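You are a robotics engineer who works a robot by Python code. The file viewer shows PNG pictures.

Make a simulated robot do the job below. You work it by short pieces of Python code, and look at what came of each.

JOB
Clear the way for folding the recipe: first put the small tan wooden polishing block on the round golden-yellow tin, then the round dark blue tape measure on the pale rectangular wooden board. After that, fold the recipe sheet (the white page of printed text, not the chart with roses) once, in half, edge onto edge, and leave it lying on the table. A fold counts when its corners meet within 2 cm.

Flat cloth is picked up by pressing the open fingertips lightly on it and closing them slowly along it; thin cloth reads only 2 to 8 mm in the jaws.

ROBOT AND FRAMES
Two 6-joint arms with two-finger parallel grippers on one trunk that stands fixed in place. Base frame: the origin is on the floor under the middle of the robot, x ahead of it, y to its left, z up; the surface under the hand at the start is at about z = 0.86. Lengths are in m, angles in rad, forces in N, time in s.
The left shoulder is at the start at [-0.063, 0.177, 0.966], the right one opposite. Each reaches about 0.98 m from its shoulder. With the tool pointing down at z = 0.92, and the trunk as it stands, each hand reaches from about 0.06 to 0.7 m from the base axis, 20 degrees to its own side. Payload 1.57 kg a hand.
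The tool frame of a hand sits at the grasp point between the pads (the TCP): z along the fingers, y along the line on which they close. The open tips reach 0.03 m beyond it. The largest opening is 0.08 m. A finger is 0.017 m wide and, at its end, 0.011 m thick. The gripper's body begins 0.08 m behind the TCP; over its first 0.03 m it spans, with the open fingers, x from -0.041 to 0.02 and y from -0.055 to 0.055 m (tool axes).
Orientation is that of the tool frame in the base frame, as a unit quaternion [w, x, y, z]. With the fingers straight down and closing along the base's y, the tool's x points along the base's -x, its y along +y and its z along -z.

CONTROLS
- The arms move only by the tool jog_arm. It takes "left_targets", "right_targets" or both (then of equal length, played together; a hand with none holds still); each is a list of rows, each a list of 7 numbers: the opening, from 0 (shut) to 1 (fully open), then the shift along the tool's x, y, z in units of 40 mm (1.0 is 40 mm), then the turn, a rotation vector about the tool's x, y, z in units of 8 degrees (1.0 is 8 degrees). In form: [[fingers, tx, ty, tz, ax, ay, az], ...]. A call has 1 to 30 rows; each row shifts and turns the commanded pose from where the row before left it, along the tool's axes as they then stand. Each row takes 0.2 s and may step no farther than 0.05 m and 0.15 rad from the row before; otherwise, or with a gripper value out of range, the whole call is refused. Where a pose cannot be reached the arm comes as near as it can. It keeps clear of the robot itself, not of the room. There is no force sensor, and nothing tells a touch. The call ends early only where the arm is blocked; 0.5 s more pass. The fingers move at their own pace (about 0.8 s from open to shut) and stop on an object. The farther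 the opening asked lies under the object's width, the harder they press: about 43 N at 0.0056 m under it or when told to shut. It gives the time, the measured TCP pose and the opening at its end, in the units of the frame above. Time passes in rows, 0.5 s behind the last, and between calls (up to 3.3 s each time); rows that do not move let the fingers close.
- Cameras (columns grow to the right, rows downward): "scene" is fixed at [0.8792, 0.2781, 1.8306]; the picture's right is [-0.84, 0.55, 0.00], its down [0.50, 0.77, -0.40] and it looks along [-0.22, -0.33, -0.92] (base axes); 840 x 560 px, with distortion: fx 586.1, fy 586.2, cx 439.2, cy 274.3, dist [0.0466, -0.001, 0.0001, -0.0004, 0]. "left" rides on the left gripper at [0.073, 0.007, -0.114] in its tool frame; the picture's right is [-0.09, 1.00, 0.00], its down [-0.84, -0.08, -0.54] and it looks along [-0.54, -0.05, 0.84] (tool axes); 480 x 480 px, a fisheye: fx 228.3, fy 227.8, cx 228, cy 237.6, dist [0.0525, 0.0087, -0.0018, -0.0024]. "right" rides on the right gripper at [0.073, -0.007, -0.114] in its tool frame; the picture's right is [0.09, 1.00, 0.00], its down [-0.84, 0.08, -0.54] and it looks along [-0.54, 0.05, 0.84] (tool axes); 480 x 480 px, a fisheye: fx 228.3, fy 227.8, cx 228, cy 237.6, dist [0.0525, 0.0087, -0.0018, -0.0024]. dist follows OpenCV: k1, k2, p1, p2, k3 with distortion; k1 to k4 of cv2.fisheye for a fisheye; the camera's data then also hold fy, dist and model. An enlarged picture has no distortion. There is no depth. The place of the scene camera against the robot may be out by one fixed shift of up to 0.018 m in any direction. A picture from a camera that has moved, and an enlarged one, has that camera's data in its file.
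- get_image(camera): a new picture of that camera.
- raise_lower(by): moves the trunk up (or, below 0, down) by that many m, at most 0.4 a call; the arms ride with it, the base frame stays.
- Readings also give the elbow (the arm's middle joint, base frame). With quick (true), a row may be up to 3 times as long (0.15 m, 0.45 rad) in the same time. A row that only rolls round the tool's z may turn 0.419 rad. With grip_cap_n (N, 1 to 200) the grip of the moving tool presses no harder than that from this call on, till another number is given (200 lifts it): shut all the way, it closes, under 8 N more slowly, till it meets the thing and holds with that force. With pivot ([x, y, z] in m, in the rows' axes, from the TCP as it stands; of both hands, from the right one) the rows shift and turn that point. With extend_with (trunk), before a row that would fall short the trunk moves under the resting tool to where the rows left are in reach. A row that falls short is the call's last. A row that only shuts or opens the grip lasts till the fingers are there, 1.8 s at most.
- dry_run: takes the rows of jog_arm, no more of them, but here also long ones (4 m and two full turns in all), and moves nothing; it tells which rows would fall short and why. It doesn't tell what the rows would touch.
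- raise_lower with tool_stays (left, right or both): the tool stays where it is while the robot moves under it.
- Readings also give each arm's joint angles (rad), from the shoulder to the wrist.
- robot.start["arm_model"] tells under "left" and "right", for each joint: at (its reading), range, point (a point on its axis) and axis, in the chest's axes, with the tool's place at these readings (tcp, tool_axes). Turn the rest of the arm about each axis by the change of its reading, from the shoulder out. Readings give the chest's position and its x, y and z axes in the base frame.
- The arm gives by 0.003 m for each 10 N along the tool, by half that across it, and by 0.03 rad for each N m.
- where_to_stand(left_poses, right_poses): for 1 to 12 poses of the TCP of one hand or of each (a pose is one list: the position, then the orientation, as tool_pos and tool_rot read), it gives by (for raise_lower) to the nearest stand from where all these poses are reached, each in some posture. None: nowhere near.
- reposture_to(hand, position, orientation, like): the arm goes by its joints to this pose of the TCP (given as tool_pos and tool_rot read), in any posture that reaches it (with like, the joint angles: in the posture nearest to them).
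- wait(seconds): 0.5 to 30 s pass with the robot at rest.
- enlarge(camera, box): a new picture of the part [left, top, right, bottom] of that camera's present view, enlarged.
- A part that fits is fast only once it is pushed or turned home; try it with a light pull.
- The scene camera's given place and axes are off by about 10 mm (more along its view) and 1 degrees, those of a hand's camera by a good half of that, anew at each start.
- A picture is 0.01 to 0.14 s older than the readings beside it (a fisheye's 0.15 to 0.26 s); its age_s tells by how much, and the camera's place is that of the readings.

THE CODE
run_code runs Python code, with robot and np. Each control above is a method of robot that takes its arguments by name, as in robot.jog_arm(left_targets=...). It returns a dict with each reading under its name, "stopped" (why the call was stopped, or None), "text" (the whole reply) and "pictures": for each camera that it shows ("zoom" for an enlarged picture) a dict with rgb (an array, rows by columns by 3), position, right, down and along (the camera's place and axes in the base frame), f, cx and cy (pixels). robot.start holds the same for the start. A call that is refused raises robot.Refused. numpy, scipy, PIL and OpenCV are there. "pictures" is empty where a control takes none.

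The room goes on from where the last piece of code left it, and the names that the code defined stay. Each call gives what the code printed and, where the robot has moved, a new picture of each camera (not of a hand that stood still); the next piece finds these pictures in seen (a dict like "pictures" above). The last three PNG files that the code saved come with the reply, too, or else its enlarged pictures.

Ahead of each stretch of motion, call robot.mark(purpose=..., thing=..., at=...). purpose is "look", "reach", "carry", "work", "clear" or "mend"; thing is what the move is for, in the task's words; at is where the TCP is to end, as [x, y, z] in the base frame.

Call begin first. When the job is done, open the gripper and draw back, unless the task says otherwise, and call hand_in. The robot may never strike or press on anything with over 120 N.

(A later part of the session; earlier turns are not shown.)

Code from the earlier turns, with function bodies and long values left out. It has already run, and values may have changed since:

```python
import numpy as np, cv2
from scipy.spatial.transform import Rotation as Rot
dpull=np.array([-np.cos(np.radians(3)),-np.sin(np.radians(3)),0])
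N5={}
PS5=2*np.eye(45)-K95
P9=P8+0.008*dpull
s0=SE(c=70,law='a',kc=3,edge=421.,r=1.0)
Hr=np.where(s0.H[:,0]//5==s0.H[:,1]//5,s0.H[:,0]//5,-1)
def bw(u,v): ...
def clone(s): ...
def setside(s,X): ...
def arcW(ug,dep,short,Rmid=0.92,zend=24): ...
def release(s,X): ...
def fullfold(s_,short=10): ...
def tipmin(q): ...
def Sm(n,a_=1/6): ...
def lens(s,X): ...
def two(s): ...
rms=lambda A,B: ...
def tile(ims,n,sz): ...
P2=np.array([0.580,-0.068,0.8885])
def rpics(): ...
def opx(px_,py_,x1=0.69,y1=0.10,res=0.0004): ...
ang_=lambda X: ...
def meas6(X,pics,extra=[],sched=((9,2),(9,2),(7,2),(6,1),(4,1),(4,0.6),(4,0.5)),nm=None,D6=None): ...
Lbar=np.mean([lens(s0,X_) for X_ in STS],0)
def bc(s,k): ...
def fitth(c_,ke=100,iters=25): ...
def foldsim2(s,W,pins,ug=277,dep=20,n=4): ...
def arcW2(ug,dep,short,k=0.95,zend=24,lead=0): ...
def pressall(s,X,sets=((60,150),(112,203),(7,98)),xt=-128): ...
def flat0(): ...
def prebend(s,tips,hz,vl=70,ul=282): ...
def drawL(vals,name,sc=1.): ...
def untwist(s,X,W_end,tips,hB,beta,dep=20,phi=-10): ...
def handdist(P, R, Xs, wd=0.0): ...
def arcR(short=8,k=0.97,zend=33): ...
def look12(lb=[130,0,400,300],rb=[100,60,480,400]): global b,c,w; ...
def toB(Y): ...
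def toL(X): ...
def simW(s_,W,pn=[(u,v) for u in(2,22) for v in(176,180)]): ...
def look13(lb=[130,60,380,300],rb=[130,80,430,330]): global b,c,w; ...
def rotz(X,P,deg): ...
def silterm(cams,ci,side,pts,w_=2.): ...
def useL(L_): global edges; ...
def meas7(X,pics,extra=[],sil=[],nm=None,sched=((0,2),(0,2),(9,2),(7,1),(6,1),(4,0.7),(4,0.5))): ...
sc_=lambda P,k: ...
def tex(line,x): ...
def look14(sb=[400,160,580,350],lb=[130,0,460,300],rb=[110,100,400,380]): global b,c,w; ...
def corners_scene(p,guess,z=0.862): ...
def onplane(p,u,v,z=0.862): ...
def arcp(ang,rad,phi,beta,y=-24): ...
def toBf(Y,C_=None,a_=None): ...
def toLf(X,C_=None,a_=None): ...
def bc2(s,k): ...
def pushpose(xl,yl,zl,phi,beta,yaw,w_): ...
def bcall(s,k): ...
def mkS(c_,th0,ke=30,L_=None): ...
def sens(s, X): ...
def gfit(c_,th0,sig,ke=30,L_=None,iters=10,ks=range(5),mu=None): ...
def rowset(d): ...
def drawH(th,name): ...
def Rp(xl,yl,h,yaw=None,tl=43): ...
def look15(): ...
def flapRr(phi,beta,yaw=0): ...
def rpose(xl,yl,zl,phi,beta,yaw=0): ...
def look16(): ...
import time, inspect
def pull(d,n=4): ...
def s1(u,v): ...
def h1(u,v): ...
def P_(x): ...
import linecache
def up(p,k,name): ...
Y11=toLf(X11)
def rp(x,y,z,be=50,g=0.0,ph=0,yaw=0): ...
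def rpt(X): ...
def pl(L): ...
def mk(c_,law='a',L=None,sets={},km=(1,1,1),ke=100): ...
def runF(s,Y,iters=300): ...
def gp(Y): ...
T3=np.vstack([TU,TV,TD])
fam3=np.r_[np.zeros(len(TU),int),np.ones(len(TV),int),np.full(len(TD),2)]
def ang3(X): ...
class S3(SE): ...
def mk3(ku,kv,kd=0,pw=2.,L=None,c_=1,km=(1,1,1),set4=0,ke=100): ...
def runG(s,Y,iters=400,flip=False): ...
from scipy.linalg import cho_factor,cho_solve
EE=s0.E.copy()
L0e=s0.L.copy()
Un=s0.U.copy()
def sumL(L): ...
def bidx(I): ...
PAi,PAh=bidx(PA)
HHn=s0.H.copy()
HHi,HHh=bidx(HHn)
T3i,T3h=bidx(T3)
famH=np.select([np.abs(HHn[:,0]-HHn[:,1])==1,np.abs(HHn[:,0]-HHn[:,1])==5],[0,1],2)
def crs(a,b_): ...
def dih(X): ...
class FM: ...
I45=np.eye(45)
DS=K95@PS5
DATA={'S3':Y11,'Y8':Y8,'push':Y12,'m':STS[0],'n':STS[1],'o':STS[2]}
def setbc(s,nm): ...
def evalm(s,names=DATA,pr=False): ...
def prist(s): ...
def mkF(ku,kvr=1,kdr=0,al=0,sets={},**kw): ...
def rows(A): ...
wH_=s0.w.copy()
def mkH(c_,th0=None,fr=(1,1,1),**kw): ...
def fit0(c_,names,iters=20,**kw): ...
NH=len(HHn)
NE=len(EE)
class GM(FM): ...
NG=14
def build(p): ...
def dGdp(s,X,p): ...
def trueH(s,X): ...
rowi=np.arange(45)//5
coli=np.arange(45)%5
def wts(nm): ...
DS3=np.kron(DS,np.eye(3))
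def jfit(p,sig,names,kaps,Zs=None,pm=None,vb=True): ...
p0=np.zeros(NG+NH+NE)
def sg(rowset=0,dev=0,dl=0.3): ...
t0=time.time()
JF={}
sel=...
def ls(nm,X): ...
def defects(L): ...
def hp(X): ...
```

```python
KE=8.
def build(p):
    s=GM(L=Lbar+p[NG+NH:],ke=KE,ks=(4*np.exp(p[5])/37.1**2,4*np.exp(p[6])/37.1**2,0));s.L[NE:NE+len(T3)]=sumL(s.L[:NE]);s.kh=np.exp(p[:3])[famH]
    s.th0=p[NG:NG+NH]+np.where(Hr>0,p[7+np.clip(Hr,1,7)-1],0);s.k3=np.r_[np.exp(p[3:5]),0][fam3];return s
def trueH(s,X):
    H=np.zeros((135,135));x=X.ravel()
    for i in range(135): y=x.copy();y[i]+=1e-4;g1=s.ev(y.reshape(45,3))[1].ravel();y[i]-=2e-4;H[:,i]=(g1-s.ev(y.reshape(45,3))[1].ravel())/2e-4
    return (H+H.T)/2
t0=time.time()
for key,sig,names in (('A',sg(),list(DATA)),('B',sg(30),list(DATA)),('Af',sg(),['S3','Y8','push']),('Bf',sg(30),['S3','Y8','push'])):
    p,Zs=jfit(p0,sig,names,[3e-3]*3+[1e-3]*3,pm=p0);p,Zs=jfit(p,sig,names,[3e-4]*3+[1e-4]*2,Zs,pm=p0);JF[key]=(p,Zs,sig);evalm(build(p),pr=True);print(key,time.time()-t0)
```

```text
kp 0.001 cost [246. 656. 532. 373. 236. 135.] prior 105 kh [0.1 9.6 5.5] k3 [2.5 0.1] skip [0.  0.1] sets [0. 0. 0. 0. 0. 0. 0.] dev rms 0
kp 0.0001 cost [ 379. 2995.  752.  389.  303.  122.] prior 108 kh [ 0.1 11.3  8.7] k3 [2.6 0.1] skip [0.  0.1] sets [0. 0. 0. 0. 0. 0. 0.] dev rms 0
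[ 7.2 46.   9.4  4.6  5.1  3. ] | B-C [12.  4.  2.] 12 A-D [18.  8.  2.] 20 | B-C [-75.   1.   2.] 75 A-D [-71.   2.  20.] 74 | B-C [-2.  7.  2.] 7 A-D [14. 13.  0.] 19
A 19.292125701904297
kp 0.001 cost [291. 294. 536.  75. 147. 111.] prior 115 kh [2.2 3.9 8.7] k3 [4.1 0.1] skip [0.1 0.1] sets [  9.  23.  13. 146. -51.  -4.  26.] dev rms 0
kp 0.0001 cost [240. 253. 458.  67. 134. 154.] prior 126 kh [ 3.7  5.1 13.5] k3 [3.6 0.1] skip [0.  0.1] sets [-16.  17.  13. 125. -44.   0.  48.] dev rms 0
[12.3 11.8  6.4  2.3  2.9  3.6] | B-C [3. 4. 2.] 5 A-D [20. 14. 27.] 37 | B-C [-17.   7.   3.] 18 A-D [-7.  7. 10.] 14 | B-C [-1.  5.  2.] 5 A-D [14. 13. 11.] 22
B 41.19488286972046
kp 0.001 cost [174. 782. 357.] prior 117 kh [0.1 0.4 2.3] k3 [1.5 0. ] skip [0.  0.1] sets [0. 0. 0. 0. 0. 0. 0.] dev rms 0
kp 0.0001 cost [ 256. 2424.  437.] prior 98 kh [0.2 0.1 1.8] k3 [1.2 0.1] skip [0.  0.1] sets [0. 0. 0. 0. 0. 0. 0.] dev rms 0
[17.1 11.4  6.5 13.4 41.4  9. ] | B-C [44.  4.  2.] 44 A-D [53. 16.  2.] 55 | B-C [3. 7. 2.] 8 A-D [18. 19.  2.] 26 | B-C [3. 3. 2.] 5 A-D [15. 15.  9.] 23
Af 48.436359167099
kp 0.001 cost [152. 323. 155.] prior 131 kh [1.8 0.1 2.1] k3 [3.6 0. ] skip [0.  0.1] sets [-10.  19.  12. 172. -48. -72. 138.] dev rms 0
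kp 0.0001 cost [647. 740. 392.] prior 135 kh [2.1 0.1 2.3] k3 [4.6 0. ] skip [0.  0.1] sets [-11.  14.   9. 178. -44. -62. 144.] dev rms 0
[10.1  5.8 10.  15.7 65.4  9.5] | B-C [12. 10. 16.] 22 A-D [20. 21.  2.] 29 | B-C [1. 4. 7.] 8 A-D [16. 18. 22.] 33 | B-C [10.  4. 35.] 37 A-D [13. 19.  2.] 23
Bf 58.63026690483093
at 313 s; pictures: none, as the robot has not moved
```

```python
class HM(FM):
    teth=None;soft=0.
    def mom(s,th):
        t=(th-s.th0+np.pi*0.9)%(2*np.pi)-np.pi*0.9;a=max(s.soft,1e-3)
        return (1-np.cos(a*t))/a**2,np.sin(a*t)/a,np.cos(a*t)
    def ev(s,X,hess=False,exact=False):
        kh=s.kh;s.kh=kh*0;En,G,H=FM.ev(s,X,hess);s.kh=kh
        th,J=dih(X);f0,f1,f2=s.mom(th);En+=kh@f0;G+=np.bincount(HHi.ravel(),((kh*f1)[:,None]*J).ravel(),135).reshape(45,3)
        if hess:
            B=(kh*(f2 if exact else np.maximum(f2,.15)))[:,None,None]*J[:,:,None]*J[:,None,:]
            if exact:
                Q=X[HHn].reshape(-1,12);Qp=(Q[:,None,:]+1e-4*np.eye(12)[None]).reshape(-1,4,3);D2_=(dihq(Qp)[1].reshape(-1,12,12)-J[:,None,:])/1e-4;B=B+(kh*f1)[:,None,None]*(D2_+D2_.transpose(0,2,1))/2
                d=X[EE[:,0]]-X[EE[:,1]];l=np.sqrt((d*d).sum(1));u=d/l[:,None];t=np.minimum(s.k[:NE]*(l-s.L[:NE])/l,0);C_=t[:,None,None]*(np.eye(3)-u[:,:,None]*u[:,None,:]);C_=np.concatenate([np.concatenate([C_,-C_],2),np.concatenate([-C_,C_],2)],1);H+=np.bincount(PAh[:NE*36],C_.ravel(),135*135).reshape(135,135)
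            H+=np.bincount(HHh,B.ravel(),135*135).reshape(135,135)
        if s.teth is not None:
            Y,kp=s.teth;d=X-Y;En+=0.5*(kp*d*d).sum();G+=kp*d
            if hess: H[np.arange(135),np.arange(135)]+=(kp*np.ones((45,3))).ravel()
        return En,G,H
    def relax(s,X,iters=200,tol=1e-5,maxstep=4.):
        lam=1e-3;X=X.copy();ne=NE;I_=np.eye(135)
        for it in range(iters):
            En,G,H=s.ev(X,True,exact=it>3)
            if np.abs(G).max()<tol: break
            ok=False
            for tr in range(14):
                try: Cf=cho_factor(H+lam*I_,check_finite=False)
                except Exception: lam*=4;continue
                st=-cho_solve(Cf,G.ravel(),check_finite=False).reshape(-1,3);mx=np.abs(st).max()
                if mx>maxstep: st*=maxstep/mx
                Xn=X+st;d0=X[EE[:,0]]-X[EE[:,1]];u=d0/np.sqrt((d0*d0).sum(1))[:,None];tg=((Xn[EE[:,0]]-Xn[EE[:,1]])*u).sum(1)
                for k in range(2):
                    d1=Xn[EE[:,0]]-Xn[EE[:,1]];g=(s.k[:ne]*(np.sqrt((d1*d1).sum(1))-tg))[:,None]*u;Xn=Xn-cho_solve(Cf,np.bincount(PAi[:ne].ravel(),np.hstack([g,-g]).ravel(),135),check_finite=False).reshape(-1,3)
                E1=s.ev(Xn)[0]
                if E1<En: ok=True;break
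                lam*=4
            if not ok: break
            X=Xn;lam=max(lam/4,1e-6)
            if En-E1<1e-8: break
        s.it=it;s.En=En;return X
def dihq(Q):
    x0,x1,x2,x3=[Q[:,k] for k in range(4)];e=x1-x0;n1=crs(e,x2-x0);n2=crs(x3-x0,e);le=np.sqrt((e*e).sum(1))
    a1=n1/(n1*n1).sum(1)[:,None];a2=n2/(n2*n2).sum(1)[:,None];eh=e/le[:,None];d=lambda v:(v*eh).sum(1)[:,None]
    return None,np.concatenate([d(x2-x1)*a1+d(x3-x1)*a2,-d(x2-x0)*a1-d(x3-x0)*a2,le[:,None]*a1,le[:,None]*a2],1)
# p: 0 logD, 1,2 log ratios col,diag, 3 softening, 4..6 extra sets v3..v5 in the folded states, 7..13 row sets
FOLD=('S3','Y8','push');KE=15.
def build(p,nm='S3'):
    s=HM(L=Lbar+p[NG+NH:],ke=KE);s.kh=np.exp(p[0]+np.r_[0,p[1:3]])[famH]*wH_;s.soft=abs(p[3]);rs=p[7:14].copy()
    if nm in FOLD: rs[2:5]+=p[4:7]
    s.th0=p[NG:NG+NH]+np.where(Hr>0,rs[np.clip(Hr,1,7)-1],0);setbc(s,nm);return s
def dGdp(s,X,p,nm):
    D=np.zeros((135,len(p)));G0=s.ev(X)[1].ravel()
    for i in range(7): q=p.copy();q[i]+=1e-5;s2=build(q,nm);s2.teth=s.teth;D[:,i]=(s2.ev(X)[1].ravel()-G0)/1e-5
    th,J=dih(X);Dh=np.zeros((135,NH));Dh[HHi,np.arange(NH)[:,None]]=-(s.kh*s.mom(th)[2])[:,None]*J;D[:,NG:NG+NH]=Dh
    for r_ in range(1,8): D[:,6+r_]=Dh[:,Hr==r_].sum(1)
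    d=X[EE[:,0]]-X[EE[:,1]];u=d/np.linalg.norm(d,axis=1)[:,None];De=np.zeros((135,NE));De[PAi[:NE],np.arange(NE)[:,None]]=-s.k[:NE,None]*np.hstack([u,-u]);D[:,NG+NH:]=De
    return D
def jfit(p,sig,names,kaps,Zs=None,pm=None,vb=True):
    free=sig>0;Zs=Zs or {n:DATA[n].copy() for n in names};lam=1.
    def sim(p,kp,Zs):
        o={};c_=[]
        for n in names: s=build(p,n);s.teth=(DATA[n],kp);o[n]=s.relax(Zs[n],iters=50);c_.append(((wts(n)*(DS@(o[n]-DATA[n])).ravel())**2).sum())
        return o,np.array(c_),(((p-pm)[free]/sig[free])**2).sum()
    for kp in kaps:
        Zs,c0,r0=sim(p,kp,Zs);A=np.eye(free.sum());g=(p-pm)[free]/sig[free]
        for n in names:
            s=build(p,n);s.teth=(DATA[n],kp);w_,V=np.linalg.eigh(s.ev(Zs[n],True,True)[2]);w_=np.maximum(np.abs(w_),2e-5);J=-(wts(n)[:,None]*DS3)@(V@((V.T@dGdp(s,Zs[n],p,n)[:,free])/w_[:,None]))*sig[free];r_=wts(n)*(DS@(Zs[n]-DATA[n])).ravel();A+=J.T@J;g=g+J.T@r_
        for tr in range(6):
            q=p.copy();q[free]-=np.linalg.solve(A+lam*np.eye(len(A)),g)*sig[free];Z2,c1,r1=sim(q,kp,Zs)
            if c1.sum()+r1<c0.sum()+r0: p,Zs,c0,r0=q,Z2,c1,r1;lam=max(lam/4,0.05);break
            lam*=8
    if vb: print('kp',kp,'cost',c0.round(0),'prior %.0f'%r0,'D %.1f'%np.exp(p[0]),'ratios',np.exp(p[1:3]).round(1),'soft %.2f'%p[3],'extra',np.degrees(p[4:7]).round(0),'sets',np.degrees(p[7:14]).round(0),'dev rms %.0f'%np.degrees(p[NG:NG+NH].std()))
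    return p,Zs
def chk(p,Zs):
    o={n:build(p,n).relax(Zs[n]) for n in Zs};print(np.round([np.sqrt(((DS@(o[n]-DATA[n]))**2).sum(1).mean()) for n in o],1),*[gp(o[n]) for n in FOLD if n in o],sep=' | ');return o
def sg(ratio=0.,soft=0.,extra=(0,0,0),rowset=(0,0,40,60,40,0,0),dev=0,dl=0.3): return np.r_[0.7,ratio,ratio,soft,np.radians(extra),np.radians(rowset),np.radians(dev)*np.ones(NH),np.full(NE,dl)]
p0=np.zeros(NG+NH+NE);p0[0]=np.log(5.5);p0[3]=0.1;p0[9:12]=np.radians([20,60,10])
t0=time.time()
for key,sig in (('a',sg()),('b',sg(0.7,0.5,(30,30,30)))):
    p,Zs=jfit(p0,sig,list(DATA),[3e-3]*2+[1e-3]*2,pm=p0);p,Zs=jfit(p,sig,list(DATA),[3e-4]*3+[1e-4]*3,Zs,pm=p0);JF[key]=(p,Zs,sig);chk(p,Zs);print(key,time.time()-t0)
```

```text
kp 0.001 cost [314. 851. 188. 192. 190. 273.] prior 83 D 4.5 ratios [1. 1.] soft 0.10 extra [0. 0. 0.] sets [ 0.  0. 40. 73. 32.  0.  0.] dev rms 0
kp 0.0001 cost [ 332. 2585.  445.  265.  206.  218.] prior 82 D 4.7 ratios [1. 1.] soft 0.10 extra [0. 0. 0.] sets [ 0.  0. 47. 71. 30.  0.  0.] dev rms 0
[ 6.8 10.9  7.3  6.5  5.9  3.9] | B-C [12.  6.  7.] 15 A-D [25. 16.  1.] 30 | B-C [1. 7. 6.] 10 A-D [16. 18.  2.] 24 | B-C [0. 5. 5.] 7 A-D [14. 15.  5.] 21
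a 2.874469041824341
kp 0.001 cost [108. 322. 527. 115. 128. 117.] prior 138 D 8.7 ratios [1.9 1.8] soft 2.13 extra [  3.  27. -17.] sets [ 0.  0. 22. 34. 17.  0.  0.] dev rms 0
kp 0.0001 cost [590. 746. 256. 180. 238. 149.] prior 154 D 7.4 ratios [1.3 2.9] soft 1.97 extra [ -9.  29. -31.] sets [ 0.  0. 36. 37. 22.  0.  0.] dev rms 0
[9.6 7.8 4.4 4.7 4.6 3.7] | B-C [12.  2. 10.] 16 A-D [20. 12. 14.] 27 | B-C [3. 2. 2.] 4 A-D [18. 13. 26.] 34 | B-C [ 7.  2. 12.] 14 A-D [15. 11. 12.] 22
b 6.891307592391968
at 313 s; pictures: none, as the robot has not moved
```

```python
t0=time.time()
for key,sig in (('c',sg(dev=8)),('d',sg(dev=15)),('e',sg(0.4,0.3,(15,15,15),dev=10)),('f',sg(0,0,(30,30,30),dev=10,dl=0.5))):
    p,Zs=jfit(p0,sig,list(DATA),[3e-3]*3+[1e-3]*4,pm=p0,vb=False);p,Zs=jfit(p,sig,list(DATA),[3e-4]*5+[1e-4]*5+[3e-5]*5,Zs,pm=p0);JF[key]=(p,Zs,sig);chk(p,Zs);print(key,time.time()-t0)
def hp2(th):
    th=np.degrees(th);ro=np.zeros((8,4));co=np.zeros((8,3));di=np.zeros((8,4))
    for t,(a,b_),f in zip(th,np.sort(HHn[:,:2],1),famH):
        if f==0: ro[a//5,a%5]=t
        elif f==1: co[a//5,a%5-1]=t
        else: di[a//5,b_%5]=t
    n=np.full((8,1),np.nan);print(np.hstack([ro,n,co,n,di]).round(0))
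hp2(build(JF['d'][0]).th0)
```

```text
kp 3e-05 cost [589. 269. 144. 200. 165. 100.] prior 93 D 4.4 ratios [1. 1.] soft 0.10 extra [0. 0. 0.] sets [ 0.  0. 16. 61. 15.  0.  0.] dev rms 7
[6.1 5.  4.1 7.6 5.5 3.4] | B-C [10. 10.  5.] 15 A-D [29. 18. 10.] 36 | B-C [1. 4. 8.] 9 A-D [16. 16. 39.] 45 | B-C [ 5.  2. 16.] 17 A-D [14. 14. 14.] 25
c 6.044795989990234
kp 3e-05 cost [1550.  384.  165.   71.  199.   50.] prior 83 D 3.8 ratios [1. 1.] soft 0.10 extra [0. 0. 0.] sets [ 0.  0. 13. 60.  8.  0.  0.] dev rms 11
[13.5  6.5  4.3  4.3  5.7  2.8] | B-C [3. 3. 5.] 7 A-D [18. 14. 35.] 42 | B-C [3. 3. 5.] 7 A-D [18. 14. 35.] 42 | B-C [ 3.  4. 14.] 14 A-D [14. 14. 12.] 23
d 11.173699855804443
kp 3e-05 cost [143. 140.  95.  95.  24.  37.] prior 87 D 4.2 ratios [1.1 2.7] soft 0.95 extra [-15. -11. -18.] sets [ 0.  0. 23. 58. -6.  0.  0.] dev rms 6
[6.5 3.9 3.2 5.5 1.8 2.7] | B-C [25.  7.  7.] 26 A-D [37. 15.  9.] 41 | B-C [-5.  6.  2.] 7 A-D [12. 16. 40.] 45 | B-C [ 4.  4. 12.] 13 A-D [14. 14. 14.] 24
e 17.53165030479431
kp 3e-05 cost [197. 151. 111.  44.  26.  38.] prior 83 D 6.6 ratios [1. 1.] soft 0.10 extra [  7.  51. -17.] sets [ 0.  0. 14. 30.  7.  0.  0.] dev rms 7
[5.3 3.9 3.6 3.1 1.7 2.3] | B-C [15.  2.  5.] 16 A-D [24. 13. 14.] 31 | B-C [-1.  5.  2.] 6 A-D [16. 17. 44.] 50 | B-C [ 3.  5. 12.] 14 A-D [14. 15. 13.] 24
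f 25.387136459350586
[[  0.   0.   0.   0.  nan  -3.   2. -11.  nan  -3.   1.  -9.   1.]
 [  0.   4.   3.  -2.  nan  -5.   2.  -9.  nan   8. -11. -10.   7.]
 [ 18.  16.  16.   7.  nan  -4.   2.  -5.  nan -13.  -9. -11.   4.]
 [ 24.  16.  14.  -3.  nan  -2.   3.   0.  nan -23. -15. -27.   5.]
 [ 57.  67.  62.  53.  nan  -8.   7.   6.  nan   4. -39. -12. -11.]
 [-11.   4.   9.  30.  nan -12.   4.  -1.  nan -12.  -2.  28. -23.]
 [  1.   9.  -9.  -1.  nan -13.  12.  -3.  nan  15.  -5. -10. -10.]
 [-15. -13. -13. -22.  nan -14.  11.  -1.  nan  -1. -13. -23. -22.]]
at 313 s; pictures: none, as the robot has not moved
```

```python
t0=time.time();ENS=[]
rs_=np.random.RandomState(0)
for tr in range(7):
    sig=[sg(0,0,(30,30,30),dev=10,dl=0.5),sg(0.3,0.2,(20,30,20),dev=10,dl=0.4),sg(0,0,(0,40,0),dev=12,dl=0.5)][tr%3]
    pm=p0.copy();pm[NG:]+=0.4*sig[NG:]*rs_.randn(NH+NE);pm[0]+=0.3*rs_.randn()
    p,Zs=jfit(JF['f'][0]*(sig>0)*0.5+pm*(1-0.5*(sig>0)),sig,list(DATA),[3e-3]*2+[1e-3]*4,pm=pm,vb=False);p,Zs=jfit(p,sig,list(DATA),[3e-4]*5+[1e-4]*5+[3e-5]*4+[1e-5]*4+[0]*4,Zs,pm=pm);o=chk(p,Zs);ENS.append((p,o,sig));print(round(time.time()-t0))
```

```text
kp 0 cost [248. 226. 133.  54.  41.  53.] prior 78 D 4.8 ratios [1. 1.] soft 0.10 extra [ -1.  39. -15.] sets [ 0.  0. 19. 28. 15.  0.  0.] dev rms 8
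[4.6 4.4 3.9 3.3 2.3 2.6] | B-C [14.  6.  6.] 17 A-D [27. 16. 10.] 33 | B-C [-1.  5.  2.] 6 A-D [15. 16. 42.] 48 | B-C [ 5.  3. 10.] 11 A-D [14. 13. 12.] 23
7
kp 0 cost [ 94. 176.  87.  99.  29.  44.] prior 83 D 3.2 ratios [1.1 2.8] soft 0.40 extra [-20.  -5. -21.] sets [ 0.  0. 26. 51.  6.  0.  0.] dev rms 7
[2.9 3.9 3.2 5.3 2.4 2.6] | B-C [18.  5.  6.] 20 A-D [29. 14. 11.] 34 | B-C [-4.  6.  2.] 8 A-D [14. 17. 40.] 45 | B-C [ 5.  4. 13.] 14 A-D [14. 14. 13.] 24
14
kp 0 cost [452. 160.  84.  74.  36.  45.] prior 73 D 4.5 ratios [1. 1.] soft 0.10 extra [ 0. 49.  0.] sets [ 0.  0. 23. 26.  9.  0.  0.] dev rms 9
[5.4 3.9 3.  4.  2.6 2.4] | B-C [12.  6.  0.] 13 A-D [26. 15.  9.] 31 | B-C [-2.  5.  2.] 6 A-D [15. 17. 44.] 49 | B-C [ 8.  2. 14.] 16 A-D [14. 14. 11.] 23
20
kp 0 cost [2868.  361.  117.   66.   41.   40.] prior 77 D 5.2 ratios [1. 1.] soft 0.10 extra [  1.  40. -10.] sets [ 0.  0. 25. 35. 15.  0.  0.] dev rms 8
[14.6  4.9  3.6  3.9  2.6  2.6] | B-C [2. 4. 6.] 8 A-D [16. 15. 34.] 41 | B-C [0. 6. 7.] 9 A-D [17. 17. 37.] 44 | B-C [ 4.  4. 12.] 13 A-D [14. 14. 13.] 24
26
kp 0 cost [3732. 3214.  148.   86.   47.   45.] prior 81 D 3.5 ratios [1.  2.5] soft 0.19 extra [-19.  -4. -10.] sets [ 0.  0. 29. 56. -6.  0.  0.] dev rms 8
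[16.5 12.6  3.8  4.8  2.7  2.5] | B-C [-2.  5.  6.] 8 A-D [14. 15. 37.] 42 | B-C [-14.   9.  17.] 24 A-D [-2. 11.  6.] 12 | B-C [ 3.  4. 12.] 13 A-D [14. 14. 13.] 24
32
kp 0 cost [199. 178. 125.  37.  35.  51.] prior 80 D 5.7 ratios [1. 1.] soft 0.10 extra [ 0. 47.  0.] sets [ 0.  0. 18. 29. -5.  0.  0.] dev rms 9
[4.2 3.9 3.5 2.4 2.2 2.4] | B-C [16.  4.  4.] 17 A-D [26. 13. 11.] 31 | B-C [-2.  6.  3.] 7 A-D [15. 17. 44.] 49 | B-C [ 3.  4. 10.] 11 A-D [14. 14. 13.] 24
40
kp 0 cost [216. 333. 125. 226. 123.  66.] prior 62 D 7.0 ratios [1. 1.] soft 0.10 extra [17. 42.  7.] sets [  0.   0.  14.  45. -12.   0.   0.] dev rms 7
[4.5 4.9 4.1 8.2 4.1 2.9] | B-C [16.  4.  4.] 17 A-D [26. 14. 14.] 33 | B-C [-1.  6.  6.] 9 A-D [17. 17. 38.] 45 | B-C [ 5.  4. 11.] 12 A-D [14. 14. 13.] 24
48
at 313 s; pictures: none, as the robot has not moved
```

```python
GOOD=[ENS[i] for i in (0,1,2,5,6)]+[(JF['f'][0],chk(*JF['f'][:2]),None)]
def gv(Y):
    e2=Y[0]-Y[4];e2[2]=0;e2/=np.linalg.norm(e2);Q=np.array([[e2[1],-e2[0],0],e2,[0,0,1]]);return Q@(Y[40]-Y[0]),Q@(Y[44]-Y[4])
t0=time.time();rs_=np.random.RandomState(1)
for m,(p,Zs,_) in enumerate(GOOD):
    s=build(p,'S3');found=[]
    for tr in range(30):
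        th0=s.th0.copy();s.th0=th0+np.radians(40)*rs_.randn(NH)*(HHn[:,:2].min(1)>=15);Y=Zs['S3' if tr%2 else 'Y8'];s.teth=(Y,np.array([3e-4,3e-4,2e-5]));Z=s.relax(Y,iters=25);s.th0=th0;Z=s.relax(Z,iters=15);s.teth=None;Z=s.relax(Z)
        for f in found:
            if np.abs(f[0]-Z).max()<4: f[2]+=1;break
        else: found.append([Z,s.En,1])
    print('model',m)
    for Z,E_,n in sorted(found,key=lambda f:f[1]): print('   n',n,'E %.2f'%E_,gp(Z),'v8',Z[40:,2].round(0),'v7',Z[35:40,2].round(0),'v5',Z[25:30,2].round(0),'v4',Z[20:25,2].round(0))
print(time.time()-t0)
```

```text
9. 16.  7.] 43 v8 [13.  2. 27.  6.  8.] v7 [29. 17. 33. 10.  3.] v5 [40. 34. 39. 32. 33.] v4 [48. 47. 49. 51. 51.]
   n 1 E 55.05 B-C [-10.   8.   2.] 13 A-D [ 6. 10.  7.] 14 v8 [ 3.  3. 14.  3.  8.] v7 [ 3. 11. 24.  8.  5.] v5 [41. 41. 36. 38. 37.] v4 [27. 25. 26. 30. 34.]
   n 10 E 55.53 B-C [7. 8. 2.] 11 A-D [23. 16.  9.] 29 v8 [ 3. 21. 27.  6. 10.] v7 [ 2. 17. 30.  7.  3.] v5 [41. 43. 37. 28. 33.] v4 [36. 36. 39. 43. 47.]
   n 2 E 56.20 B-C [-2.  6.  7.] 9 A-D [14. 17. 39.] 45 v8 [ 8.  2. 31. 25. 40.] v7 [25. 17. 36. 22. 29.] v5 [42. 40. 33. 27. 37.] v4 [25. 23. 26. 31. 38.]
   n 2 E 56.28 B-C [15.  8.  1.] 17 A-D [31. 15.  7.] 35 v8 [ 3. 19. 24.  4.  8.] v7 [ 2. 17. 30.  8.  3.] v5 [46. 48. 41. 32. 34.] v4 [48. 46. 47. 49. 50.]
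   n 3 E 56.56 B-C [10. 10.  5.] 15 A-D [25. 16.  9.] 32 v8 [ 6.  3. 22.  5. 10.] v7 [ 2. 10. 26.  7.  3.] v5 [37. 40. 35. 28. 33.] v4 [36. 37. 40. 44. 48.]
   n 1 E 57.84 B-C [18.  5.  6.] 20 A-D [29. 14. 11.] 34 v8 [ 7.  2. 27.  8. 12.] v7 [21. 16. 32. 11.  5.] v5 [43. 44. 39. 31. 34.] v4 [45. 43. 45. 47. 48.]
model 2
   n 1 E 45.91 B-C [-5. 10. 22.] 25 A-D [11. 16. 13.] 23 v8 [23.  2.  3.  3. 13.] v7 [44. 26. 27. 16. 18.] v5 [43. 33. 36. 31. 41.] v4 [26. 23. 28. 33. 39.]
   n 6 E 46.89 B-C [14. 17. 10.] 24 A-D [39. 26.  6.] 47 v8 [12.  2. 21.  3.  7.] v7 [13. 13. 27.  7.  3.] v5 [24. 23. 36. 30. 35.] v4 [40. 41. 47. 52. 54.]
   n 1 E 47.40 B-C [-8.  8. 23.] 26 A-D [ 6. 15. 12.] 21 v8 [24.  2.  3.  3. 13.] v7 [45. 26. 27. 16. 18.] v5 [46. 43. 35. 29. 39.] v4 [26. 22. 24. 28. 34.]
   n 2 E 47.58 B-C [12. 13.  5.] 18 A-D [31. 23.  9.] 40 v8 [ 6.  2. 26.  8. 10.] v7 [ 3. 12. 30. 10.  3.] v5 [31. 26. 36. 29. 35.] v4 [35. 36. 43. 49. 52.]
   n 1 E 47.61 B-C [-1. 10. 17.] 20 A-D [19. 19. 35.] 44 v8 [18.  2. 20. 20. 36.] v7 [38. 21. 32. 19. 27.] v5 [42. 31. 35. 27. 37.] v4 [28. 25. 30. 35. 41.]
   n 5 E 48.73 B-C [10. 16.  7.] 20 A-D [34. 24.  7.] 42 v8 [ 8.  2. 22.  4.  8.] v7 [ 3. 12. 27.  7.  3.] v5 [25. 33. 36. 30. 35.] v4 [36. 38. 44. 50. 53.]
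   n 1 E 48.77 B-C [13. 13.  6.] 19 A-D [34. 21.  7.] 40 v8 [ 8.  2. 22.  5.  8.] v7 [ 3. 12. 28.  8.  3.] v5 [28. 35. 37. 30. 35.] v4 [40. 41. 46. 51. 53.]
   n 5 E 49.27 B-C [12.  6.  0.] 13 A-D [26. 15.  9.] 31 v8 [ 3.  3. 26.  8. 10.] v7 [ 2. 14. 31. 10.  3.] v5 [40. 41. 39. 30. 34.] v4 [42. 41. 44. 48. 49.]
   n 5 E 49.33 B-C [8. 7. 2.] 11 A-D [24. 17. 15.] 33 v8 [ 3.  2. 28. 13. 16.] v7 [ 3. 13. 32. 13.  8.] v5 [38. 39. 37. 29. 35.] v4 [36. 35. 40. 45. 48.]
   n 3 E 49.42 B-C [-4.  7. 13.] 16 A-D [14. 18. 42.] 48 v8 [14.  2. 26. 27. 43.] v7 [32. 20. 34. 24. 31.] v5 [44. 42. 34. 26. 36.] v4 [27. 24. 27. 31. 37.]
model 3
   n 1 E 50.20 B-C [-7.  7. 22.] 24 A-D [ 4. 13. 14.] 20 v8 [24.  3.  4.  3. 15.] v7 [45. 25. 25. 10. 14.] v5 [45. 42. 32. 41. 41.] v4 [24. 21. 23. 27. 32.]
   n 5 E 53.89 B-C [13. 12. 11.] 21 A-D [29. 23.  7.] 38 v8 [13.  2. 26.  4.  8.] v7 [24. 13. 32.  8.  3.] v5 [33. 24. 34. 28. 34.] v4 [32. 33. 41. 47. 52.]
   n 1 E 55.02 B-C [-2. 12. 16.] 20 A-D [20. 20. 32.] 43 v8 [18.  2. 19. 16. 33.] v7 [39. 21. 31. 16. 24.] v5 [43. 30. 33. 26. 36.] v4 [28. 25. 30. 35. 41.]
   n 1 E 55.49 B-C [-6. 12. 21.] 25 A-D [14. 18. 13.] 26 v8 [23.  2.  3.  3. 14.] v7 [45. 25. 27. 14. 16.] v5 [45. 32. 34. 30. 38.] v4 [27. 23. 29. 33. 39.]
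   n 11 E 56.20 B-C [-2.  6.  3.] 7 A-D [15. 17. 44.] 49 v8 [ 5.  2. 32. 29. 44.] v7 [23. 16. 38. 25. 32.] v5 [42. 40. 34. 27. 36.] v4 [26. 24. 28. 32. 38.]
   n 3 E 57.03 B-C [7. 8. 1.] 11 A-D [23. 20.  7.] 31 v8 [ 3. 27. 28.  3.  8.] v7 [ 3. 20. 33.  6.  3.] v5 [34. 38. 35. 25. 31.] v4 [31. 31. 37. 42. 46.]
   n 1 E 57.25 B-C [23.  8. -0.] 24 A-D [38. 19.  5.] 42 v8 [ 3. 28. 25.  3.  6.] v7 [ 3. 21. 34.  8.  3.] v5 [38. 33. 41. 33. 35.] v4 [49. 49. 53. 55. 55.]
   n 4 E 57.89 B-C [16.  4.  4.] 17 A-D [26. 13. 11.] 31 v8 [ 7.  2. 28.  9. 12.] v7 [20. 16. 34. 12.  6.] v5 [41. 43. 40. 31. 35.] v4 [44. 42. 45. 48. 50.]
   n 1 E 57.99 B-C [16.  9.  3.] 19 A-D [32. 15.  7.] 36 v8 [ 6.  3. 22.  5.  8.] v7 [ 3. 12. 29.  9.  3.] v5 [37. 42. 41. 32. 36.] v4 [47. 46. 50. 53. 54.]
   n 1 E 57.99 B-C [14.  6. -0.] 16 A-D [28. 15.  6.] 32 v8 [ 3. 25. 26.  3.  6.] v7 [ 3. 20. 34.  8.  3.] v5 [41. 45. 41. 31. 34.] v4 [46. 44. 47. 50. 51.]
   n 1 E 59.61 B-C [21.  4.  5.] 23 A-D [36. 15. 24.] 46 v8 [ 8.  2. 34. 29. 25.] v7 [22. 14. 40. 33. 20.] v5 [42. 32. 41. 35. 36.] v4 [46. 45. 49. 52. 53.]
model 4
   n 9 E 43.53 B-C [-7.  8. 20.] 22 A-D [ 1. 12.  6.] 13 v8 [20.  2.  5.  3.  7.] v7 [42. 25. 30. 27. 22.] v5 [46. 45. 38. 34. 43.] v4 [25. 23. 25. 27. 33.]
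   n 5 E 43.91 B-C [-7.  7. 19.] 21 A-D [ 1. 11.  5.] 12 v8 [20.  2.  5.  3.  7.] v7 [42. 25. 30. 28. 22.] v5 [46. 45. 39. 35. 44.] v4 [26. 24. 26. 28. 34.]
   n 1 E 48.19 B-C [16. 12. 12.] 23 A-D [32. 22.  9.] 40 v8 [13.  2. 26.  7. 10.] v7 [21. 12. 30. 11.  3.] v5 [30. 26. 36. 32. 31.] v4 [34. 38. 44. 49. 54.]
   n 3 E 48.22 B-C [-1.  6.  6.] 9 A-D [17. 17. 38.] 45 v8 [ 7.  2. 30. 26. 39.] v7 [25. 16. 36. 27. 29.] v5 [42. 41. 36. 32. 37.] v4 [26. 25. 29. 31. 37.]
   n 2 E 48.46 B-C [4. 6. 4.] 8 A-D [21. 18. 34.] 43 v8 [ 5.  2. 33. 24. 35.] v7 [21. 15. 37. 25. 25.] v5 [40. 42. 39. 34. 39.] v4 [29. 30. 34. 37. 43.]
   n 2 E 48.78 B-C [24.  7. 10.] 27 A-D [34. 17.  8.] 39 v8 [14.  2. 26.  7.  9.] v7 [24. 14. 31. 12.  3.] v5 [38. 32. 41. 35. 31.] v4 [47. 48. 51. 54. 55.]
   n 2 E 49.60 B-C [16.  4.  4.] 17 A-D [26. 14. 14.] 33 v8 [ 8.  2. 29. 12. 15.] v7 [21. 16. 34. 16.  8.] v5 [43. 45. 42. 35. 33.] v4 [43. 43. 45. 47. 50.]
   n 3 E 49.86 B-C [15.  8.  1.] 18 A-D [30. 16.  8.] 35 v8 [ 5.  2. 23.  6.  9.] v7 [ 3. 11. 29. 11.  3.] v5 [37. 42. 41. 34. 31.] v4 [45. 46. 48. 51. 53.]
   n 3 E 50.24 B-C [ 7. 10.  2.] 12 A-D [23. 19. 11.] 32 v8 [ 3. 23. 30.  9. 12.] v7 [ 3. 17. 32. 11.  3.] v5 [33. 38. 36. 29. 29.] v4 [30. 32. 37. 42. 48.]
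model 5
   n 1 E 52.01 B-C [-7.  6. 22.] 24 A-D [ 2. 11. 13.] 17 v8 [23.  3.  4.  3. 14.] v7 [45. 26. 26. 14. 16.] v5 [45. 42. 34. 42. 43.] v4 [25. 21. 23. 26. 32.]
   n 5 E 52.64 B-C [10. 10. 12.] 18 A-D [25. 21.  8.] 33 v8 [13.  3. 27.  5.  9.] v7 [26. 15. 31.  8.  3.] v5 [36. 24. 32. 26. 32.] v4 [31. 30. 37. 44. 49.]
   n 2 E 52.95 B-C [-4. 13. 19.] 23 A-D [19. 21. 28.] 40 v8 [20.  2. 16. 12. 29.] v7 [42. 22. 28. 14. 22.] v5 [45. 30. 32. 26. 36.] v4 [27. 24. 30. 35. 42.]
   n 1 E 53.11 B-C [16.  5. 11.] 20 A-D [26. 17.  7.] 31 v8 [14.  3. 27.  5.  8.] v7 [28. 17. 33.  9.  3.] v5 [44. 31. 37. 28. 32.] v4 [41. 39. 44. 47. 51.]
   n 1 E 53.65 B-C [ 1.  9. 20.] 22 A-D [20. 17. 22.] 34 v8 [22.  2. 13.  8. 23.] v7 [45. 24. 27. 11. 17.] v5 [51. 35. 35. 27. 35.] v4 [36. 31. 35. 38. 43.]
   n 1 E 55.67 B-C [19.  5. -0.] 20 A-D [32. 16.  8.] 36 v8 [ 3. 28. 28.  6.  9.] v7 [ 3. 22. 33.  9.  3.] v5 [38. 31. 39. 31. 33.] v4 [48. 46. 50. 52. 54.]
   n 1 E 55.77 B-C [12.  9.  1.] 15 A-D [28. 21. 10.] 36 v8 [ 3. 29. 30.  7. 10.] v7 [ 3. 21. 33.  9.  3.] v5 [31. 25. 34. 27. 32.] v4 [33. 34. 41. 46. 51.]
   n 3 E 55.86 B-C [-11.  12.  22.] 27 A-D [ 8. 17. 14.] 23 v8 [23.  2.  4.  3. 14.] v7 [45. 25. 26. 15. 18.] v5 [48. 43. 33. 28. 38.] v4 [25. 21. 24. 28. 35.]
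   n 7 E 57.10 B-C [-1.  5.  2.] 6 A-D [16. 17. 44.] 50 v8 [ 3.  2. 34. 30. 45.] v7 [20. 16. 38. 26. 33.] v5 [42. 39. 33. 27. 38.] v4 [27. 24. 28. 32. 39.]
   n 1 E 57.89 B-C [7. 0. 1.] 7 A-D [19. 12. 36.] 43 v8 [ 3.  2. 35. 26. 37.] v7 [20. 17. 39. 24. 26.] v5 [46. 43. 37. 30. 38.] v4 [38. 34. 37. 38. 42.]
   n 1 E 57.90 B-C [7. 8. 1.] 10 A-D [22. 18. 10.] 30 v8 [ 3. 27. 31.  7. 11.] v7 [ 3. 21. 33.  9.  3.] v5 [34. 37. 34. 25. 30.] v4 [31. 31. 37. 42. 47.]
   n 1 E 57.96 B-C [15.  2.  5.] 16 A-D [24. 13. 14.] 31 v8 [ 7.  2. 30. 11. 15.] v7 [22. 17. 35. 13.  8.] v5 [41. 41. 38. 30. 34.] v4 [42. 40. 43. 46. 49.]
   n 4 E 58.22 B-C [13.  5.  0.] 13 A-D [25. 14.  8.] 29 v8 [ 3. 25. 29.  6.  9.] v7 [ 3. 21. 33.  9.  3.] v5 [40. 43. 39. 29. 32.] v4 [43. 42. 45. 48. 50.]
   n 1 E 58.35 B-C [11.  3. -0.] 11 A-D [23. 12. 18.] 32 v8 [ 3.  3. 29. 13. 19.] v7 [ 3. 14. 33. 15. 10.] v5 [42. 42. 38. 30. 34.] v4 [43. 40. 43. 45. 47.]
12.929787397384644
at 313 s; pictures: none, as the robot has not moved
```

```python
t0=time.time();rs_=np.random.RandomState(2);FOUND=[]
def mg(Z): b_,a_=gv(Z);return max(np.linalg.norm(b_),np.linalg.norm(a_))
def add(found,Z,E_):
    for f in found:
        if np.abs(f[0]-Z).max()<4: f[2]+=1;return
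    found.append([Z,E_,1])
for m,(p,Zs,_) in enumerate(GOOD):
    s=build(p,'S3');found=[[Zs['S3'],s.ev(Zs['S3'])[0],1],[Zs['Y8'],s.ev(Zs['Y8'])[0],1]]
    for tr in range(110):
        sc=np.array([mg(f[0]) for f in found]);pr_=np.exp(-sc/8);Y=found[rs_.choice(len(found),p=pr_/pr_.sum())][0]
        th0=s.th0.copy();s.th0=th0+np.radians(rs_.choice([30,50,70]))*rs_.randn(NH)*(HHn[:,:2].min(1)>=15);s.teth=(Y,np.array([3e-4,3e-4,2e-5]));Z=s.relax(Y,iters=20);s.th0=th0;Z=s.relax(Z,iters=12);s.teth=None;Z=s.relax(Z);add(found,Z,s.En)
    FOUND.append(found);print('model',m,len(found),'E(S3) %.1f'%found[0][1])
    for Z,E_,n in sorted(found,key=lambda f:mg(f[0]))[:6]: print('   n',n,'E %.1f'%E_,gp(Z),'v8',Z[40:,2].round(0),'v7',Z[35:40,2].round(0),'v6',Z[30:35,2].round(0),'v5',Z[25:30,2].round(0))
print(time.time()-t0)
```

```text
model 0 23 E(S3) 50.7
   n 4 E 50.9 B-C [-4.  1.  8.] 9 A-D [ 6. 10.  9.] 15 v8 [10.  2. 29. 19. 10.] v7 [30. 20. 38. 28. 10.] v6 [43. 39. 36. 31. 17.] v5 [42. 42. 39. 41. 33.]
   n 4 E 49.1 B-C [2. 1. 8.] 9 A-D [ 5. 10.  9.] 15 v8 [11.  2. 27. 11. 10.] v7 [28. 18. 34. 13.  3.] v6 [36. 33. 32. 24. 13.] v5 [39. 39. 38. 40. 32.]
   n 30 E 48.6 B-C [ 2.  3. 10.] 10 A-D [ 6. 11.  9.] 15 v8 [11.  2. 27. 11. 10.] v7 [28. 18. 34. 13.  3.] v6 [35. 33. 32. 24. 13.] v5 [38. 39. 38. 41. 33.]
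   n 2 E 50.3 B-C [-3.  8. 17.] 20 A-D [ 5. 11.  2.] 12 v8 [20.  3.  7.  3.  3.] v7 [41. 24. 29. 23. 10.] v6 [51. 43. 35. 35. 26.] v5 [43. 31. 31. 44. 47.]
   n 1 E 51.8 B-C [11.  7. 13.] 18 A-D [15. 12.  2.] 20 v8 [14.  2. 21. 10.  3.] v7 [26. 15. 29. 19.  3.] v6 [30. 23. 27. 20.  9.] v5 [36. 25. 34. 42. 34.]
   n 4 E 49.6 B-C [-3.  7. 17.] 19 A-D [ 8. 11. 15.] 20 v8 [20.  2.  4.  3. 16.] v7 [42. 25. 29. 18. 22.] v6 [53. 46. 37. 41. 43.] v5 [45. 34. 36. 31. 43.]
model 1 22 E(S3) 57.8
   n 16 E 55.0 B-C [-10.   8.   2.] 13 A-D [ 6. 10.  7.] 14 v8 [ 3.  3. 14.  3.  8.] v7 [ 3. 11. 24.  8.  5.] v6 [34. 32. 27. 20. 19.] v5 [41. 41. 36. 38. 37.]
   n 1 E 57.0 B-C [3. 6. 6.] 9 A-D [12. 11. 10.] 19 v8 [ 7.  3. 21.  7. 11.] v7 [ 3. 10. 25.  8.  3.] v6 [13. 21. 21. 15. 13.] v5 [35. 37. 34. 36. 35.]
   n 1 E 50.4 B-C [-9.  7. 15.] 19 A-D [-1. 10. 11.] 14 v8 [16.  2.  6.  3. 11.] v7 [39. 26. 31. 21. 21.] v6 [53. 47. 39. 45. 45.] v5 [40. 31. 35. 43. 49.]
   n 3 E 49.5 B-C [-10.   8.  16.] 20 A-D [-3.  9.  2.] 10 v8 [16.  2.  4.  3.  3.] v7 [40. 26. 31. 28. 21.] v6 [55. 47. 39. 42. 43.] v5 [40. 31. 35. 42. 48.]
   n 3 E 51.2 B-C [-9. 10. 16.] 21 A-D [ 6. 13. 10.] 18 v8 [17.  2.  6.  3. 11.] v7 [40. 26. 30. 20. 20.] v6 [54. 46. 38. 43. 42.] v5 [40. 31. 34. 36. 44.]
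   n 2 E 53.4 B-C [-2.  7. 15.] 17 A-D [10. 11. 19.] 24 v8 [16.  2. 13.  8. 20.] v7 [37. 23. 29. 15. 18.] v6 [49. 41. 32. 28. 31.] v5 [39. 29. 33. 41. 44.]
model 2 22 E(S3) 49.3
   n 12 E 43.7 B-C [-3.  5. 19.] 20 A-D [-1.  8.  2.] 9 v8 [20.  2.  7.  3.  3.] v7 [41. 25. 29. 23. 11.] v6 [52. 45. 37. 36. 29.] v5 [41. 31. 35. 46. 49.]
   n 6 E 45.3 B-C [-4.  4. 21.] 22 A-D [-2.  8.  2.] 9 v8 [22.  2.  7.  3.  3.] v7 [43. 25. 29. 22. 11.] v6 [51. 45. 37. 36. 28.] v5 [41. 40. 34. 45. 47.]
   n 14 E 40.5 B-C [-3.  5. 21.] 22 A-D [ 3. 10. 12.] 16 v8 [22.  2.  3.  3. 13.] v7 [43. 26. 27. 14. 16.] v6 [53. 46. 37. 35. 35.] v5 [42. 32. 35. 45. 47.]
   n 4 E 42.0 B-C [-5.  3. 23.] 24 A-D [-0.  9. 12.] 15 v8 [24.  2.  3.  3. 13.] v7 [45. 27. 27. 15. 16.] v6 [53. 47. 38. 37. 36.] v5 [43. 41. 34. 44. 46.]
   n 8 E 48.2 B-C [-7. 10. 21.] 24 A-D [ 7. 15.  2.] 16 v8 [22.  2.  5.  3.  3.] v7 [43. 26. 30. 26. 17.] v6 [55. 47. 37. 38. 37.] v5 [43. 33. 36. 32. 44.]
   n 8 E 45.9 B-C [-5. 10. 22.] 25 A-D [11. 16. 13.] 23 v8 [23.  2.  3.  3. 13.] v7 [44. 26. 27. 16. 18.] v6 [55. 47. 36. 38. 38.] v5 [43. 33. 36. 31. 41.]
model 3 19 E(S3) 57.9
   n 5 E 54.4 B-C [-3.  6.  0.] 6 A-D [ 6.  8. 12.] 16 v8 [ 3. 19. 23. 12. 13.] v7 [ 3. 18. 31. 10.  3.] v6 [26. 29. 28. 19. 10.] v5 [40. 39. 34. 38. 32.]
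   n 2 E 54.0 B-C [-3.  6.  0.] 7 A-D [ 6.  9. 12.] 16 v8 [ 3.  3. 20. 11. 13.] v7 [ 3. 12. 28. 10.  3.] v6 [27. 27. 27. 20. 12.] v5 [39. 38. 33. 38. 33.]
   n 10 E 54.7 B-C [-8.  7. 19.] 22 A-D [ 1. 10.  2.] 11 v8 [21.  3.  9.  5.  3.] v7 [43. 24. 30. 23.  9.] v6 [51. 45. 36. 32. 23.] v5 [45. 42. 33. 41. 41.]
   n 21 E 49.2 B-C [-4.  8. 21.] 22 A-D [ 7. 13. 15.] 21 v8 [23.  3.  3.  3. 15.] v7 [44. 25. 25. 11. 15.] v6 [51. 44. 34. 29. 31.] v5 [43. 30. 33. 44. 44.]
   n 18 E 50.2 B-C [-7.  7. 22.] 24 A-D [ 4. 13. 14.] 20 v8 [24.  3.  4.  3. 15.] v7 [45. 25. 25. 10. 14.] v6 [51. 44. 35. 28. 30.] v5 [45. 42. 32. 41. 41.]
   n 3 E 55.5 B-C [-6. 12. 21.] 25 A-D [14. 18. 13.] 26 v8 [23.  2.  3.  3. 14.] v7 [45. 25. 27. 14. 16.] v6 [54. 46. 35. 35. 33.] v5 [45. 32. 34. 30. 38.]
model 4 16 E(S3) 49.6
   n 7 E 46.3 B-C [-2.  6. 19.] 20 A-D [4. 9. 6.] 12 v8 [20.  2.  4.  3.  7.] v7 [42. 25. 30. 27. 22.] v6 [52. 47. 37. 42. 45.] v5 [42. 33. 37. 36. 45.]
   n 13 E 46.4 B-C [-1.  8. 18.] 20 A-D [ 6. 11.  7.] 14 v8 [20.  2.  4.  3.  8.] v7 [42. 25. 30. 28. 24.] v6 [52. 48. 39. 44. 48.] v5 [43. 35. 40. 39. 49.]
   n 6 E 46.1 B-C [-2.  7. 19.] 20 A-D [ 5. 11.  6.] 14 v8 [20.  2.  4.  3.  7.] v7 [42. 25. 30. 28. 22.] v6 [52. 47. 38. 43. 46.] v5 [42. 33. 38. 37. 46.]
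   n 6 E 46.0 B-C [-3.  7. 19.] 21 A-D [ 4. 11.  6.] 13 v8 [20.  2.  4.  3.  7.] v7 [42. 25. 30. 27. 22.] v6 [51. 46. 37. 42. 45.] v5 [41. 33. 37. 36. 45.]
   n 11 E 43.7 B-C [-7.  7. 19.] 21 A-D [ 1. 10.  6.] 12 v8 [21.  2.  5.  3.  7.] v7 [42. 25. 29. 27. 21.] v6 [53. 46. 37. 42. 44.] v5 [46. 45. 38. 34. 42.]
   n 33 E 43.9 B-C [-7.  7. 19.] 21 A-D [ 1. 11.  5.] 12 v8 [20.  2.  5.  3.  7.] v7 [42. 25. 30. 28. 22.] v6 [53. 47. 38. 42. 45.] v5 [46. 45. 39. 35. 44.]
model 5 19 E(S3) 58.0
   n 2 E 57.7 B-C [-4.  6.  2.] 7 A-D [ 6.  9. 11.] 15 v8 [ 3. 17. 23. 10. 11.] v7 [ 3. 18. 29. 10.  3.] v6 [28. 30. 27. 20. 12.] v5 [40. 39. 33. 38. 32.]
   n 8 E 52.5 B-C [-5.  8. 20.] 22 A-D [ 4. 11.  2.] 11 v8 [21.  3.  6.  3.  3.] v7 [42. 25. 28. 22. 10.] v6 [51. 44. 35. 34. 26.] v5 [44. 30. 34. 43. 45.]
   n 3 E 49.0 B-C [-4.  8. 22.] 23 A-D [ 7. 12. 14.] 20 v8 [23.  3.  4.  3. 15.] v7 [44. 26. 25. 13. 16.] v6 [51. 44. 34. 32. 33.] v5 [44. 30. 34. 43. 45.]
   n 11 E 52.0 B-C [-7.  6. 22.] 24 A-D [ 2. 11. 13.] 17 v8 [23.  3.  4.  3. 14.] v7 [45. 26. 26. 14. 16.] v6 [52. 45. 36. 35. 34.] v5 [45. 42. 34. 42. 43.]
   n 1 E 54.6 B-C [-8. 13. 21.] 26 A-D [10. 16.  2.] 20 v8 [22.  3.  6.  3.  3.] v7 [45. 25. 28. 24. 15.] v6 [54. 45. 35. 35. 33.] v5 [45. 31. 34. 30. 41.]
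   n 9 E 52.1 B-C [-6. 13. 22.] 27 A-D [14. 18. 14.] 27 v8 [23.  3.  4.  3. 15.] v7 [45. 25. 26. 14. 17.] v6 [53. 44. 34. 34. 34.] v5 [45. 31. 33. 30. 39.]
39.67635631561279
at 313 s; pictures: none, as the robot has not moved
```

```python
def gpins(Y,w=.003): return [(I45[0],Y[0],[w,w,0]),(I45[4],Y[4],[w,0,0])]
def press(s,Y,pts,zt,stick=0.02,step=5.,base=.01):
    Ws=[bw(*q) for q in pts];P=[W@Y for W in Ws];n=max(2,int(max(abs(p[2]-zt) for p in P)/step));Z=Y;g=gpins(Y,base);F=0
    for t in np.linspace(0,1,n+1)[1:]:
        s.pin(g+[(W,[p[0],p[1],p[2]+t*(zt-p[2])],[stick,stick,.3]) for W,p in zip(Ws,P)]);Z=s.relax(Z,iters=25,tol=1e-4)
    held=Z
    for t in np.linspace(1,0,n+1)[1:-1]:
        l=[(W,[p[0],p[1],p[2]+t*(zt-p[2])],[stick,stick,.3]) for W,p in zip(Ws,P)];s.pin(g+l);Z2=s.relax(Z,iters=25,tol=1e-4)
        if all((W@Z2)[2]<q[2] for W,q,_ in l): break
        Z=Z2
    s.pin(gpins(Y));return s.relax(Z),held
def sh(Z): b_,a_=gv(Z);return '%2.0f/%2.0f'%(np.linalg.norm(b_),np.linalg.norm(a_))
t0=time.time();MS=[build(g[0],'S3') for g in GOOD];h_=37.125
print('start',[sh(g[1]['S3']) for g in GOOD])
for row in (4.3,5,6,7,7.9):
    for col in (0.1,1,2,3,3.9):
        if (bw(row*h_,col*52.5)@Y11)[2]<9: continue
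        print(row,col,[sh(press(s,g[1]['S3'],[(row*h_,col*52.5)],3.5)[0]) for s,g in zip(MS,GOOD)],round(time.time()-t0))
```

```text
start ['17/33', '20/34', '13/31', '17/31', '17/33', '16/31']
4.3 0.1 ['23/20', ' 9/45', '20/42', ' 7/49', ' 8/43', '18/33'] 1
4.3 1 ['23/20', ' 9/45', '11/33', ' 7/49', '21/12', ' 6/50'] 2
4.3 2 ['23/20', ' 9/45', '11/33', ' 7/49', '21/12', ' 6/50'] 3
4.3 3 [' 6/42', ' 9/45', '11/33', ' 7/49', ' 8/43', ' 6/50'] 4
4.3 3.9 ['21/19', ' 9/45', '26/21', '17/31', '21/12', '27/23'] 5
5 0.1 ['19/38', '15/32', '25/49', '21/38', ' 8/43', '18/33'] 6
5 1 ['19/38', '23/36', '25/49', '21/38', '23/40', '18/33'] 7
5 2 ['21/19', '11/29', '11/33', ' 7/49', '21/12', ' 6/50'] 8
5 3 ['17/33', ' 9/45', '11/33', ' 7/49', ' 8/43', ' 6/50'] 9
5 3.9 ['12/31', '17/35', '20/42', '17/31', '18/35', '18/33'] 10
6 0.1 ['18/39', '15/32', '19/40', '19/36', ' 8/43', '16/31'] 10
6 1 ['18/39', '15/32', '19/40', ' 7/49', ' 8/43', '18/33'] 11
6 2 ['18/39', '15/32', '20/42', ' 7/49', ' 8/43', ' 6/50'] 11
6 3 ['18/39', '15/32', '20/42', '16/35', ' 8/43', ' 6/50'] 12
6 3.9 ['17/33', '17/35', '19/40', '17/31', '17/33', '20/31'] 12
7 0.1 ['17/33', '17/35', '13/31', '17/31', '17/33', ' 7/43'] 12
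7 1 ['18/39', '17/35', '11/33', '16/35', ' 8/43', ' 6/50'] 13
7 2 ['18/39', '11/29', '11/33', '19/36', '17/33', '49/33'] 14
7 3 ['18/39', '17/35', '19/40', '19/36', ' 8/43', ' 6/50'] 14
7.9 2 ['18/39', '17/35', '13/31', '19/36', '17/33', '11/32'] 15
7.9 3.9 ['17/33', '20/34', '13/31', '17/31', '17/33', '20/31'] 15
at 313 s; pictures: none, as the robot has not moved
```

```python
def flipped(Y):
    Z=Y.copy();Z[:,2]=-Z[:,2];Z[:,1]=-Z[:,1];A_=np.c_[Z[25:,0],Z[25:,1],np.ones(20)];co=np.linalg.lstsq(A_,Z[25:,2],rcond=None)[0];n=np.array([-co[0],-co[1],1]);n/=np.linalg.norm(n)
    Z=Z@Rot.align_vectors([[0,0,1]],[n])[0].as_matrix().T;Z[:,2]-=Z[20:,2].min()-1;return Z
def selfc_extra(side,k=0.3):
    def f(X,En,G,H):
        s0.side=side;s0.r=0.9
        for ii,w_,N,g in s0.contacts(X):
            En+=0.5*k*g*g;J=(w_[:,None]*N);G[ii]+=k*g*J
            if H is not None: jj=(ii[:,None]*3+np.arange(3)).ravel();H[np.ix_(jj,jj)]+=k*np.outer(J.ravel(),J.ravel())
        return En,G,H
    return f
for m,(p,Zs,_) in enumerate(GOOD):
    o=[]
    for nm in ('S3','Y8'):
        s=build(p,'S3');Z=flipped(Zs[nm]);s.fl=np.ones(45);s.pin([(I45[40],Z[40],[.003,.003,0]),(I45[44],Z[44],[.003,0,0])]);setside(s0,Z)
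        Nn=np.cross(Z[s0.Flo[0][1]]-Z[s0.Flo[0][0]],Z[s0.Flo[0][2]]-Z[s0.Flo[0][0]]);s.extra=selfc_extra(-np.sign(Nn[2]));Z=s.relax(Z);Zm=Z*[1,-1,1];b_,a_=Z[40]-Z[0],Z[44]-Z[4];o.append('B-C %s %.0f A-D %s %.0f'%(b_.round(0),np.linalg.norm(b_),a_.round(0),np.linalg.norm(a_)))
    print('flip',m,*o,sep=' | ')
for m,(p,Zs,_) in enumerate(GOOD):
    s=build(p,'S3');L1=s.L[:NE].copy();Z=Zs['S3'];o=[]
    for f_ in (0.2,0.4,0.6,0.8,1.):
        s.L[:NE]=L1+f_*(L0e-L1);Z=s.relax(Z);b_,a_=gv(Z);o.append('%s%s'%(b_.round(0),a_.round(0)))
    print('restore',m,*o,sep=' | ')
```

```text
flip | 0 | B-C [14. -5.  1.] 15 A-D [ 24. -16. -21.] 35 | B-C [11. -4. -3.] 13 A-D [ 23. -13. -22.] 34
flip | 1 | B-C [16. -3. -5.] 17 A-D [ 26. -15. -16.] 33 | B-C [  5.  -5. -20.] 21 A-D [ 18. -16. -21.] 32
flip | 2 | B-C [ 9. -6. -3.] 11 A-D [ 22. -14. -17.] 31 | B-C [19. -1. -6.] 20 A-D [ 27. -13. -26.] 40
flip | 3 | B-C [24. -1.  4.] 24 A-D [ 32. -12. -39.] 52 | B-C [  3.  -8. -17.] 19 A-D [ 20. -18. -34.] 43
flip | 4 | B-C [17. -4.  1.] 17 A-D [ 24. -14. -20.] 34 | B-C [  1.  -8. -18.] 20 A-D [ 19. -17. -28.] 38
flip | 5 | B-C [14. -3.  1.] 14 A-D [ 20. -12. -23.] 33 | B-C [  2.  -8. -16.] 18 A-D [ 19. -17. -28.] 38
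restore | 0 | [-6.  8. 18.][ 7. 12. 14.] | [-4.  9. 17.][ 9. 12. 13.] | [-1.  9. 15.][12. 12. 12.] | [-1.  7. 13.][7. 8. 8.] | [0. 8. 8.][8. 8. 7.]
restore | 1 | [-0.  6.  9.][14. 15. 33.] | [1. 6. 9.][14. 12. 27.] | [3. 6. 9.][14. 10. 20.] | [2. 6. 8.][9. 6. 8.] | [1. 5. 2.][7. 6. 7.]
restore | 2 | [3. 7. 2.][18. 13. 14.] | [3. 7. 1.][17. 11. 11.] | [ 3.  3. 15.][ 5.  6. 10.] | [ 5.  4. 11.][7. 5. 9.] | [6. 4. 6.][ 8.  5. 12.]
restore | 3 | [-3.  9. 10.][15. 17. 38.] | [-1.  9. 14.][15. 15. 31.] | [ 1.  6. 16.][ 8.  9. 11.] | [ 4.  6. 13.][8. 7. 8.] | [ 5.  6. 10.][ 9.  7. 11.]
restore | 4 | [-4.  8. 18.][ 5. 11.  7.] | [-2.  8. 17.][ 8. 11.  7.] | [ 1.  9. 15.][12. 11.  8.] | [ 4. 10. 11.][16. 11.  8.] | [ 6. 11.  6.][19. 12.  9.]
restore | 5 | [11.  8. 11.][22. 17.  8.] | [ 9.  9. 10.][21. 15.  7.] | [ 3.  7. 14.][11.  9. 11.] | [ 7.  6. 16.][11.  8. 10.] | [6. 7. 6.][13.  7.  9.]
at 313 s; pictures: none, as the robot has not moved
```

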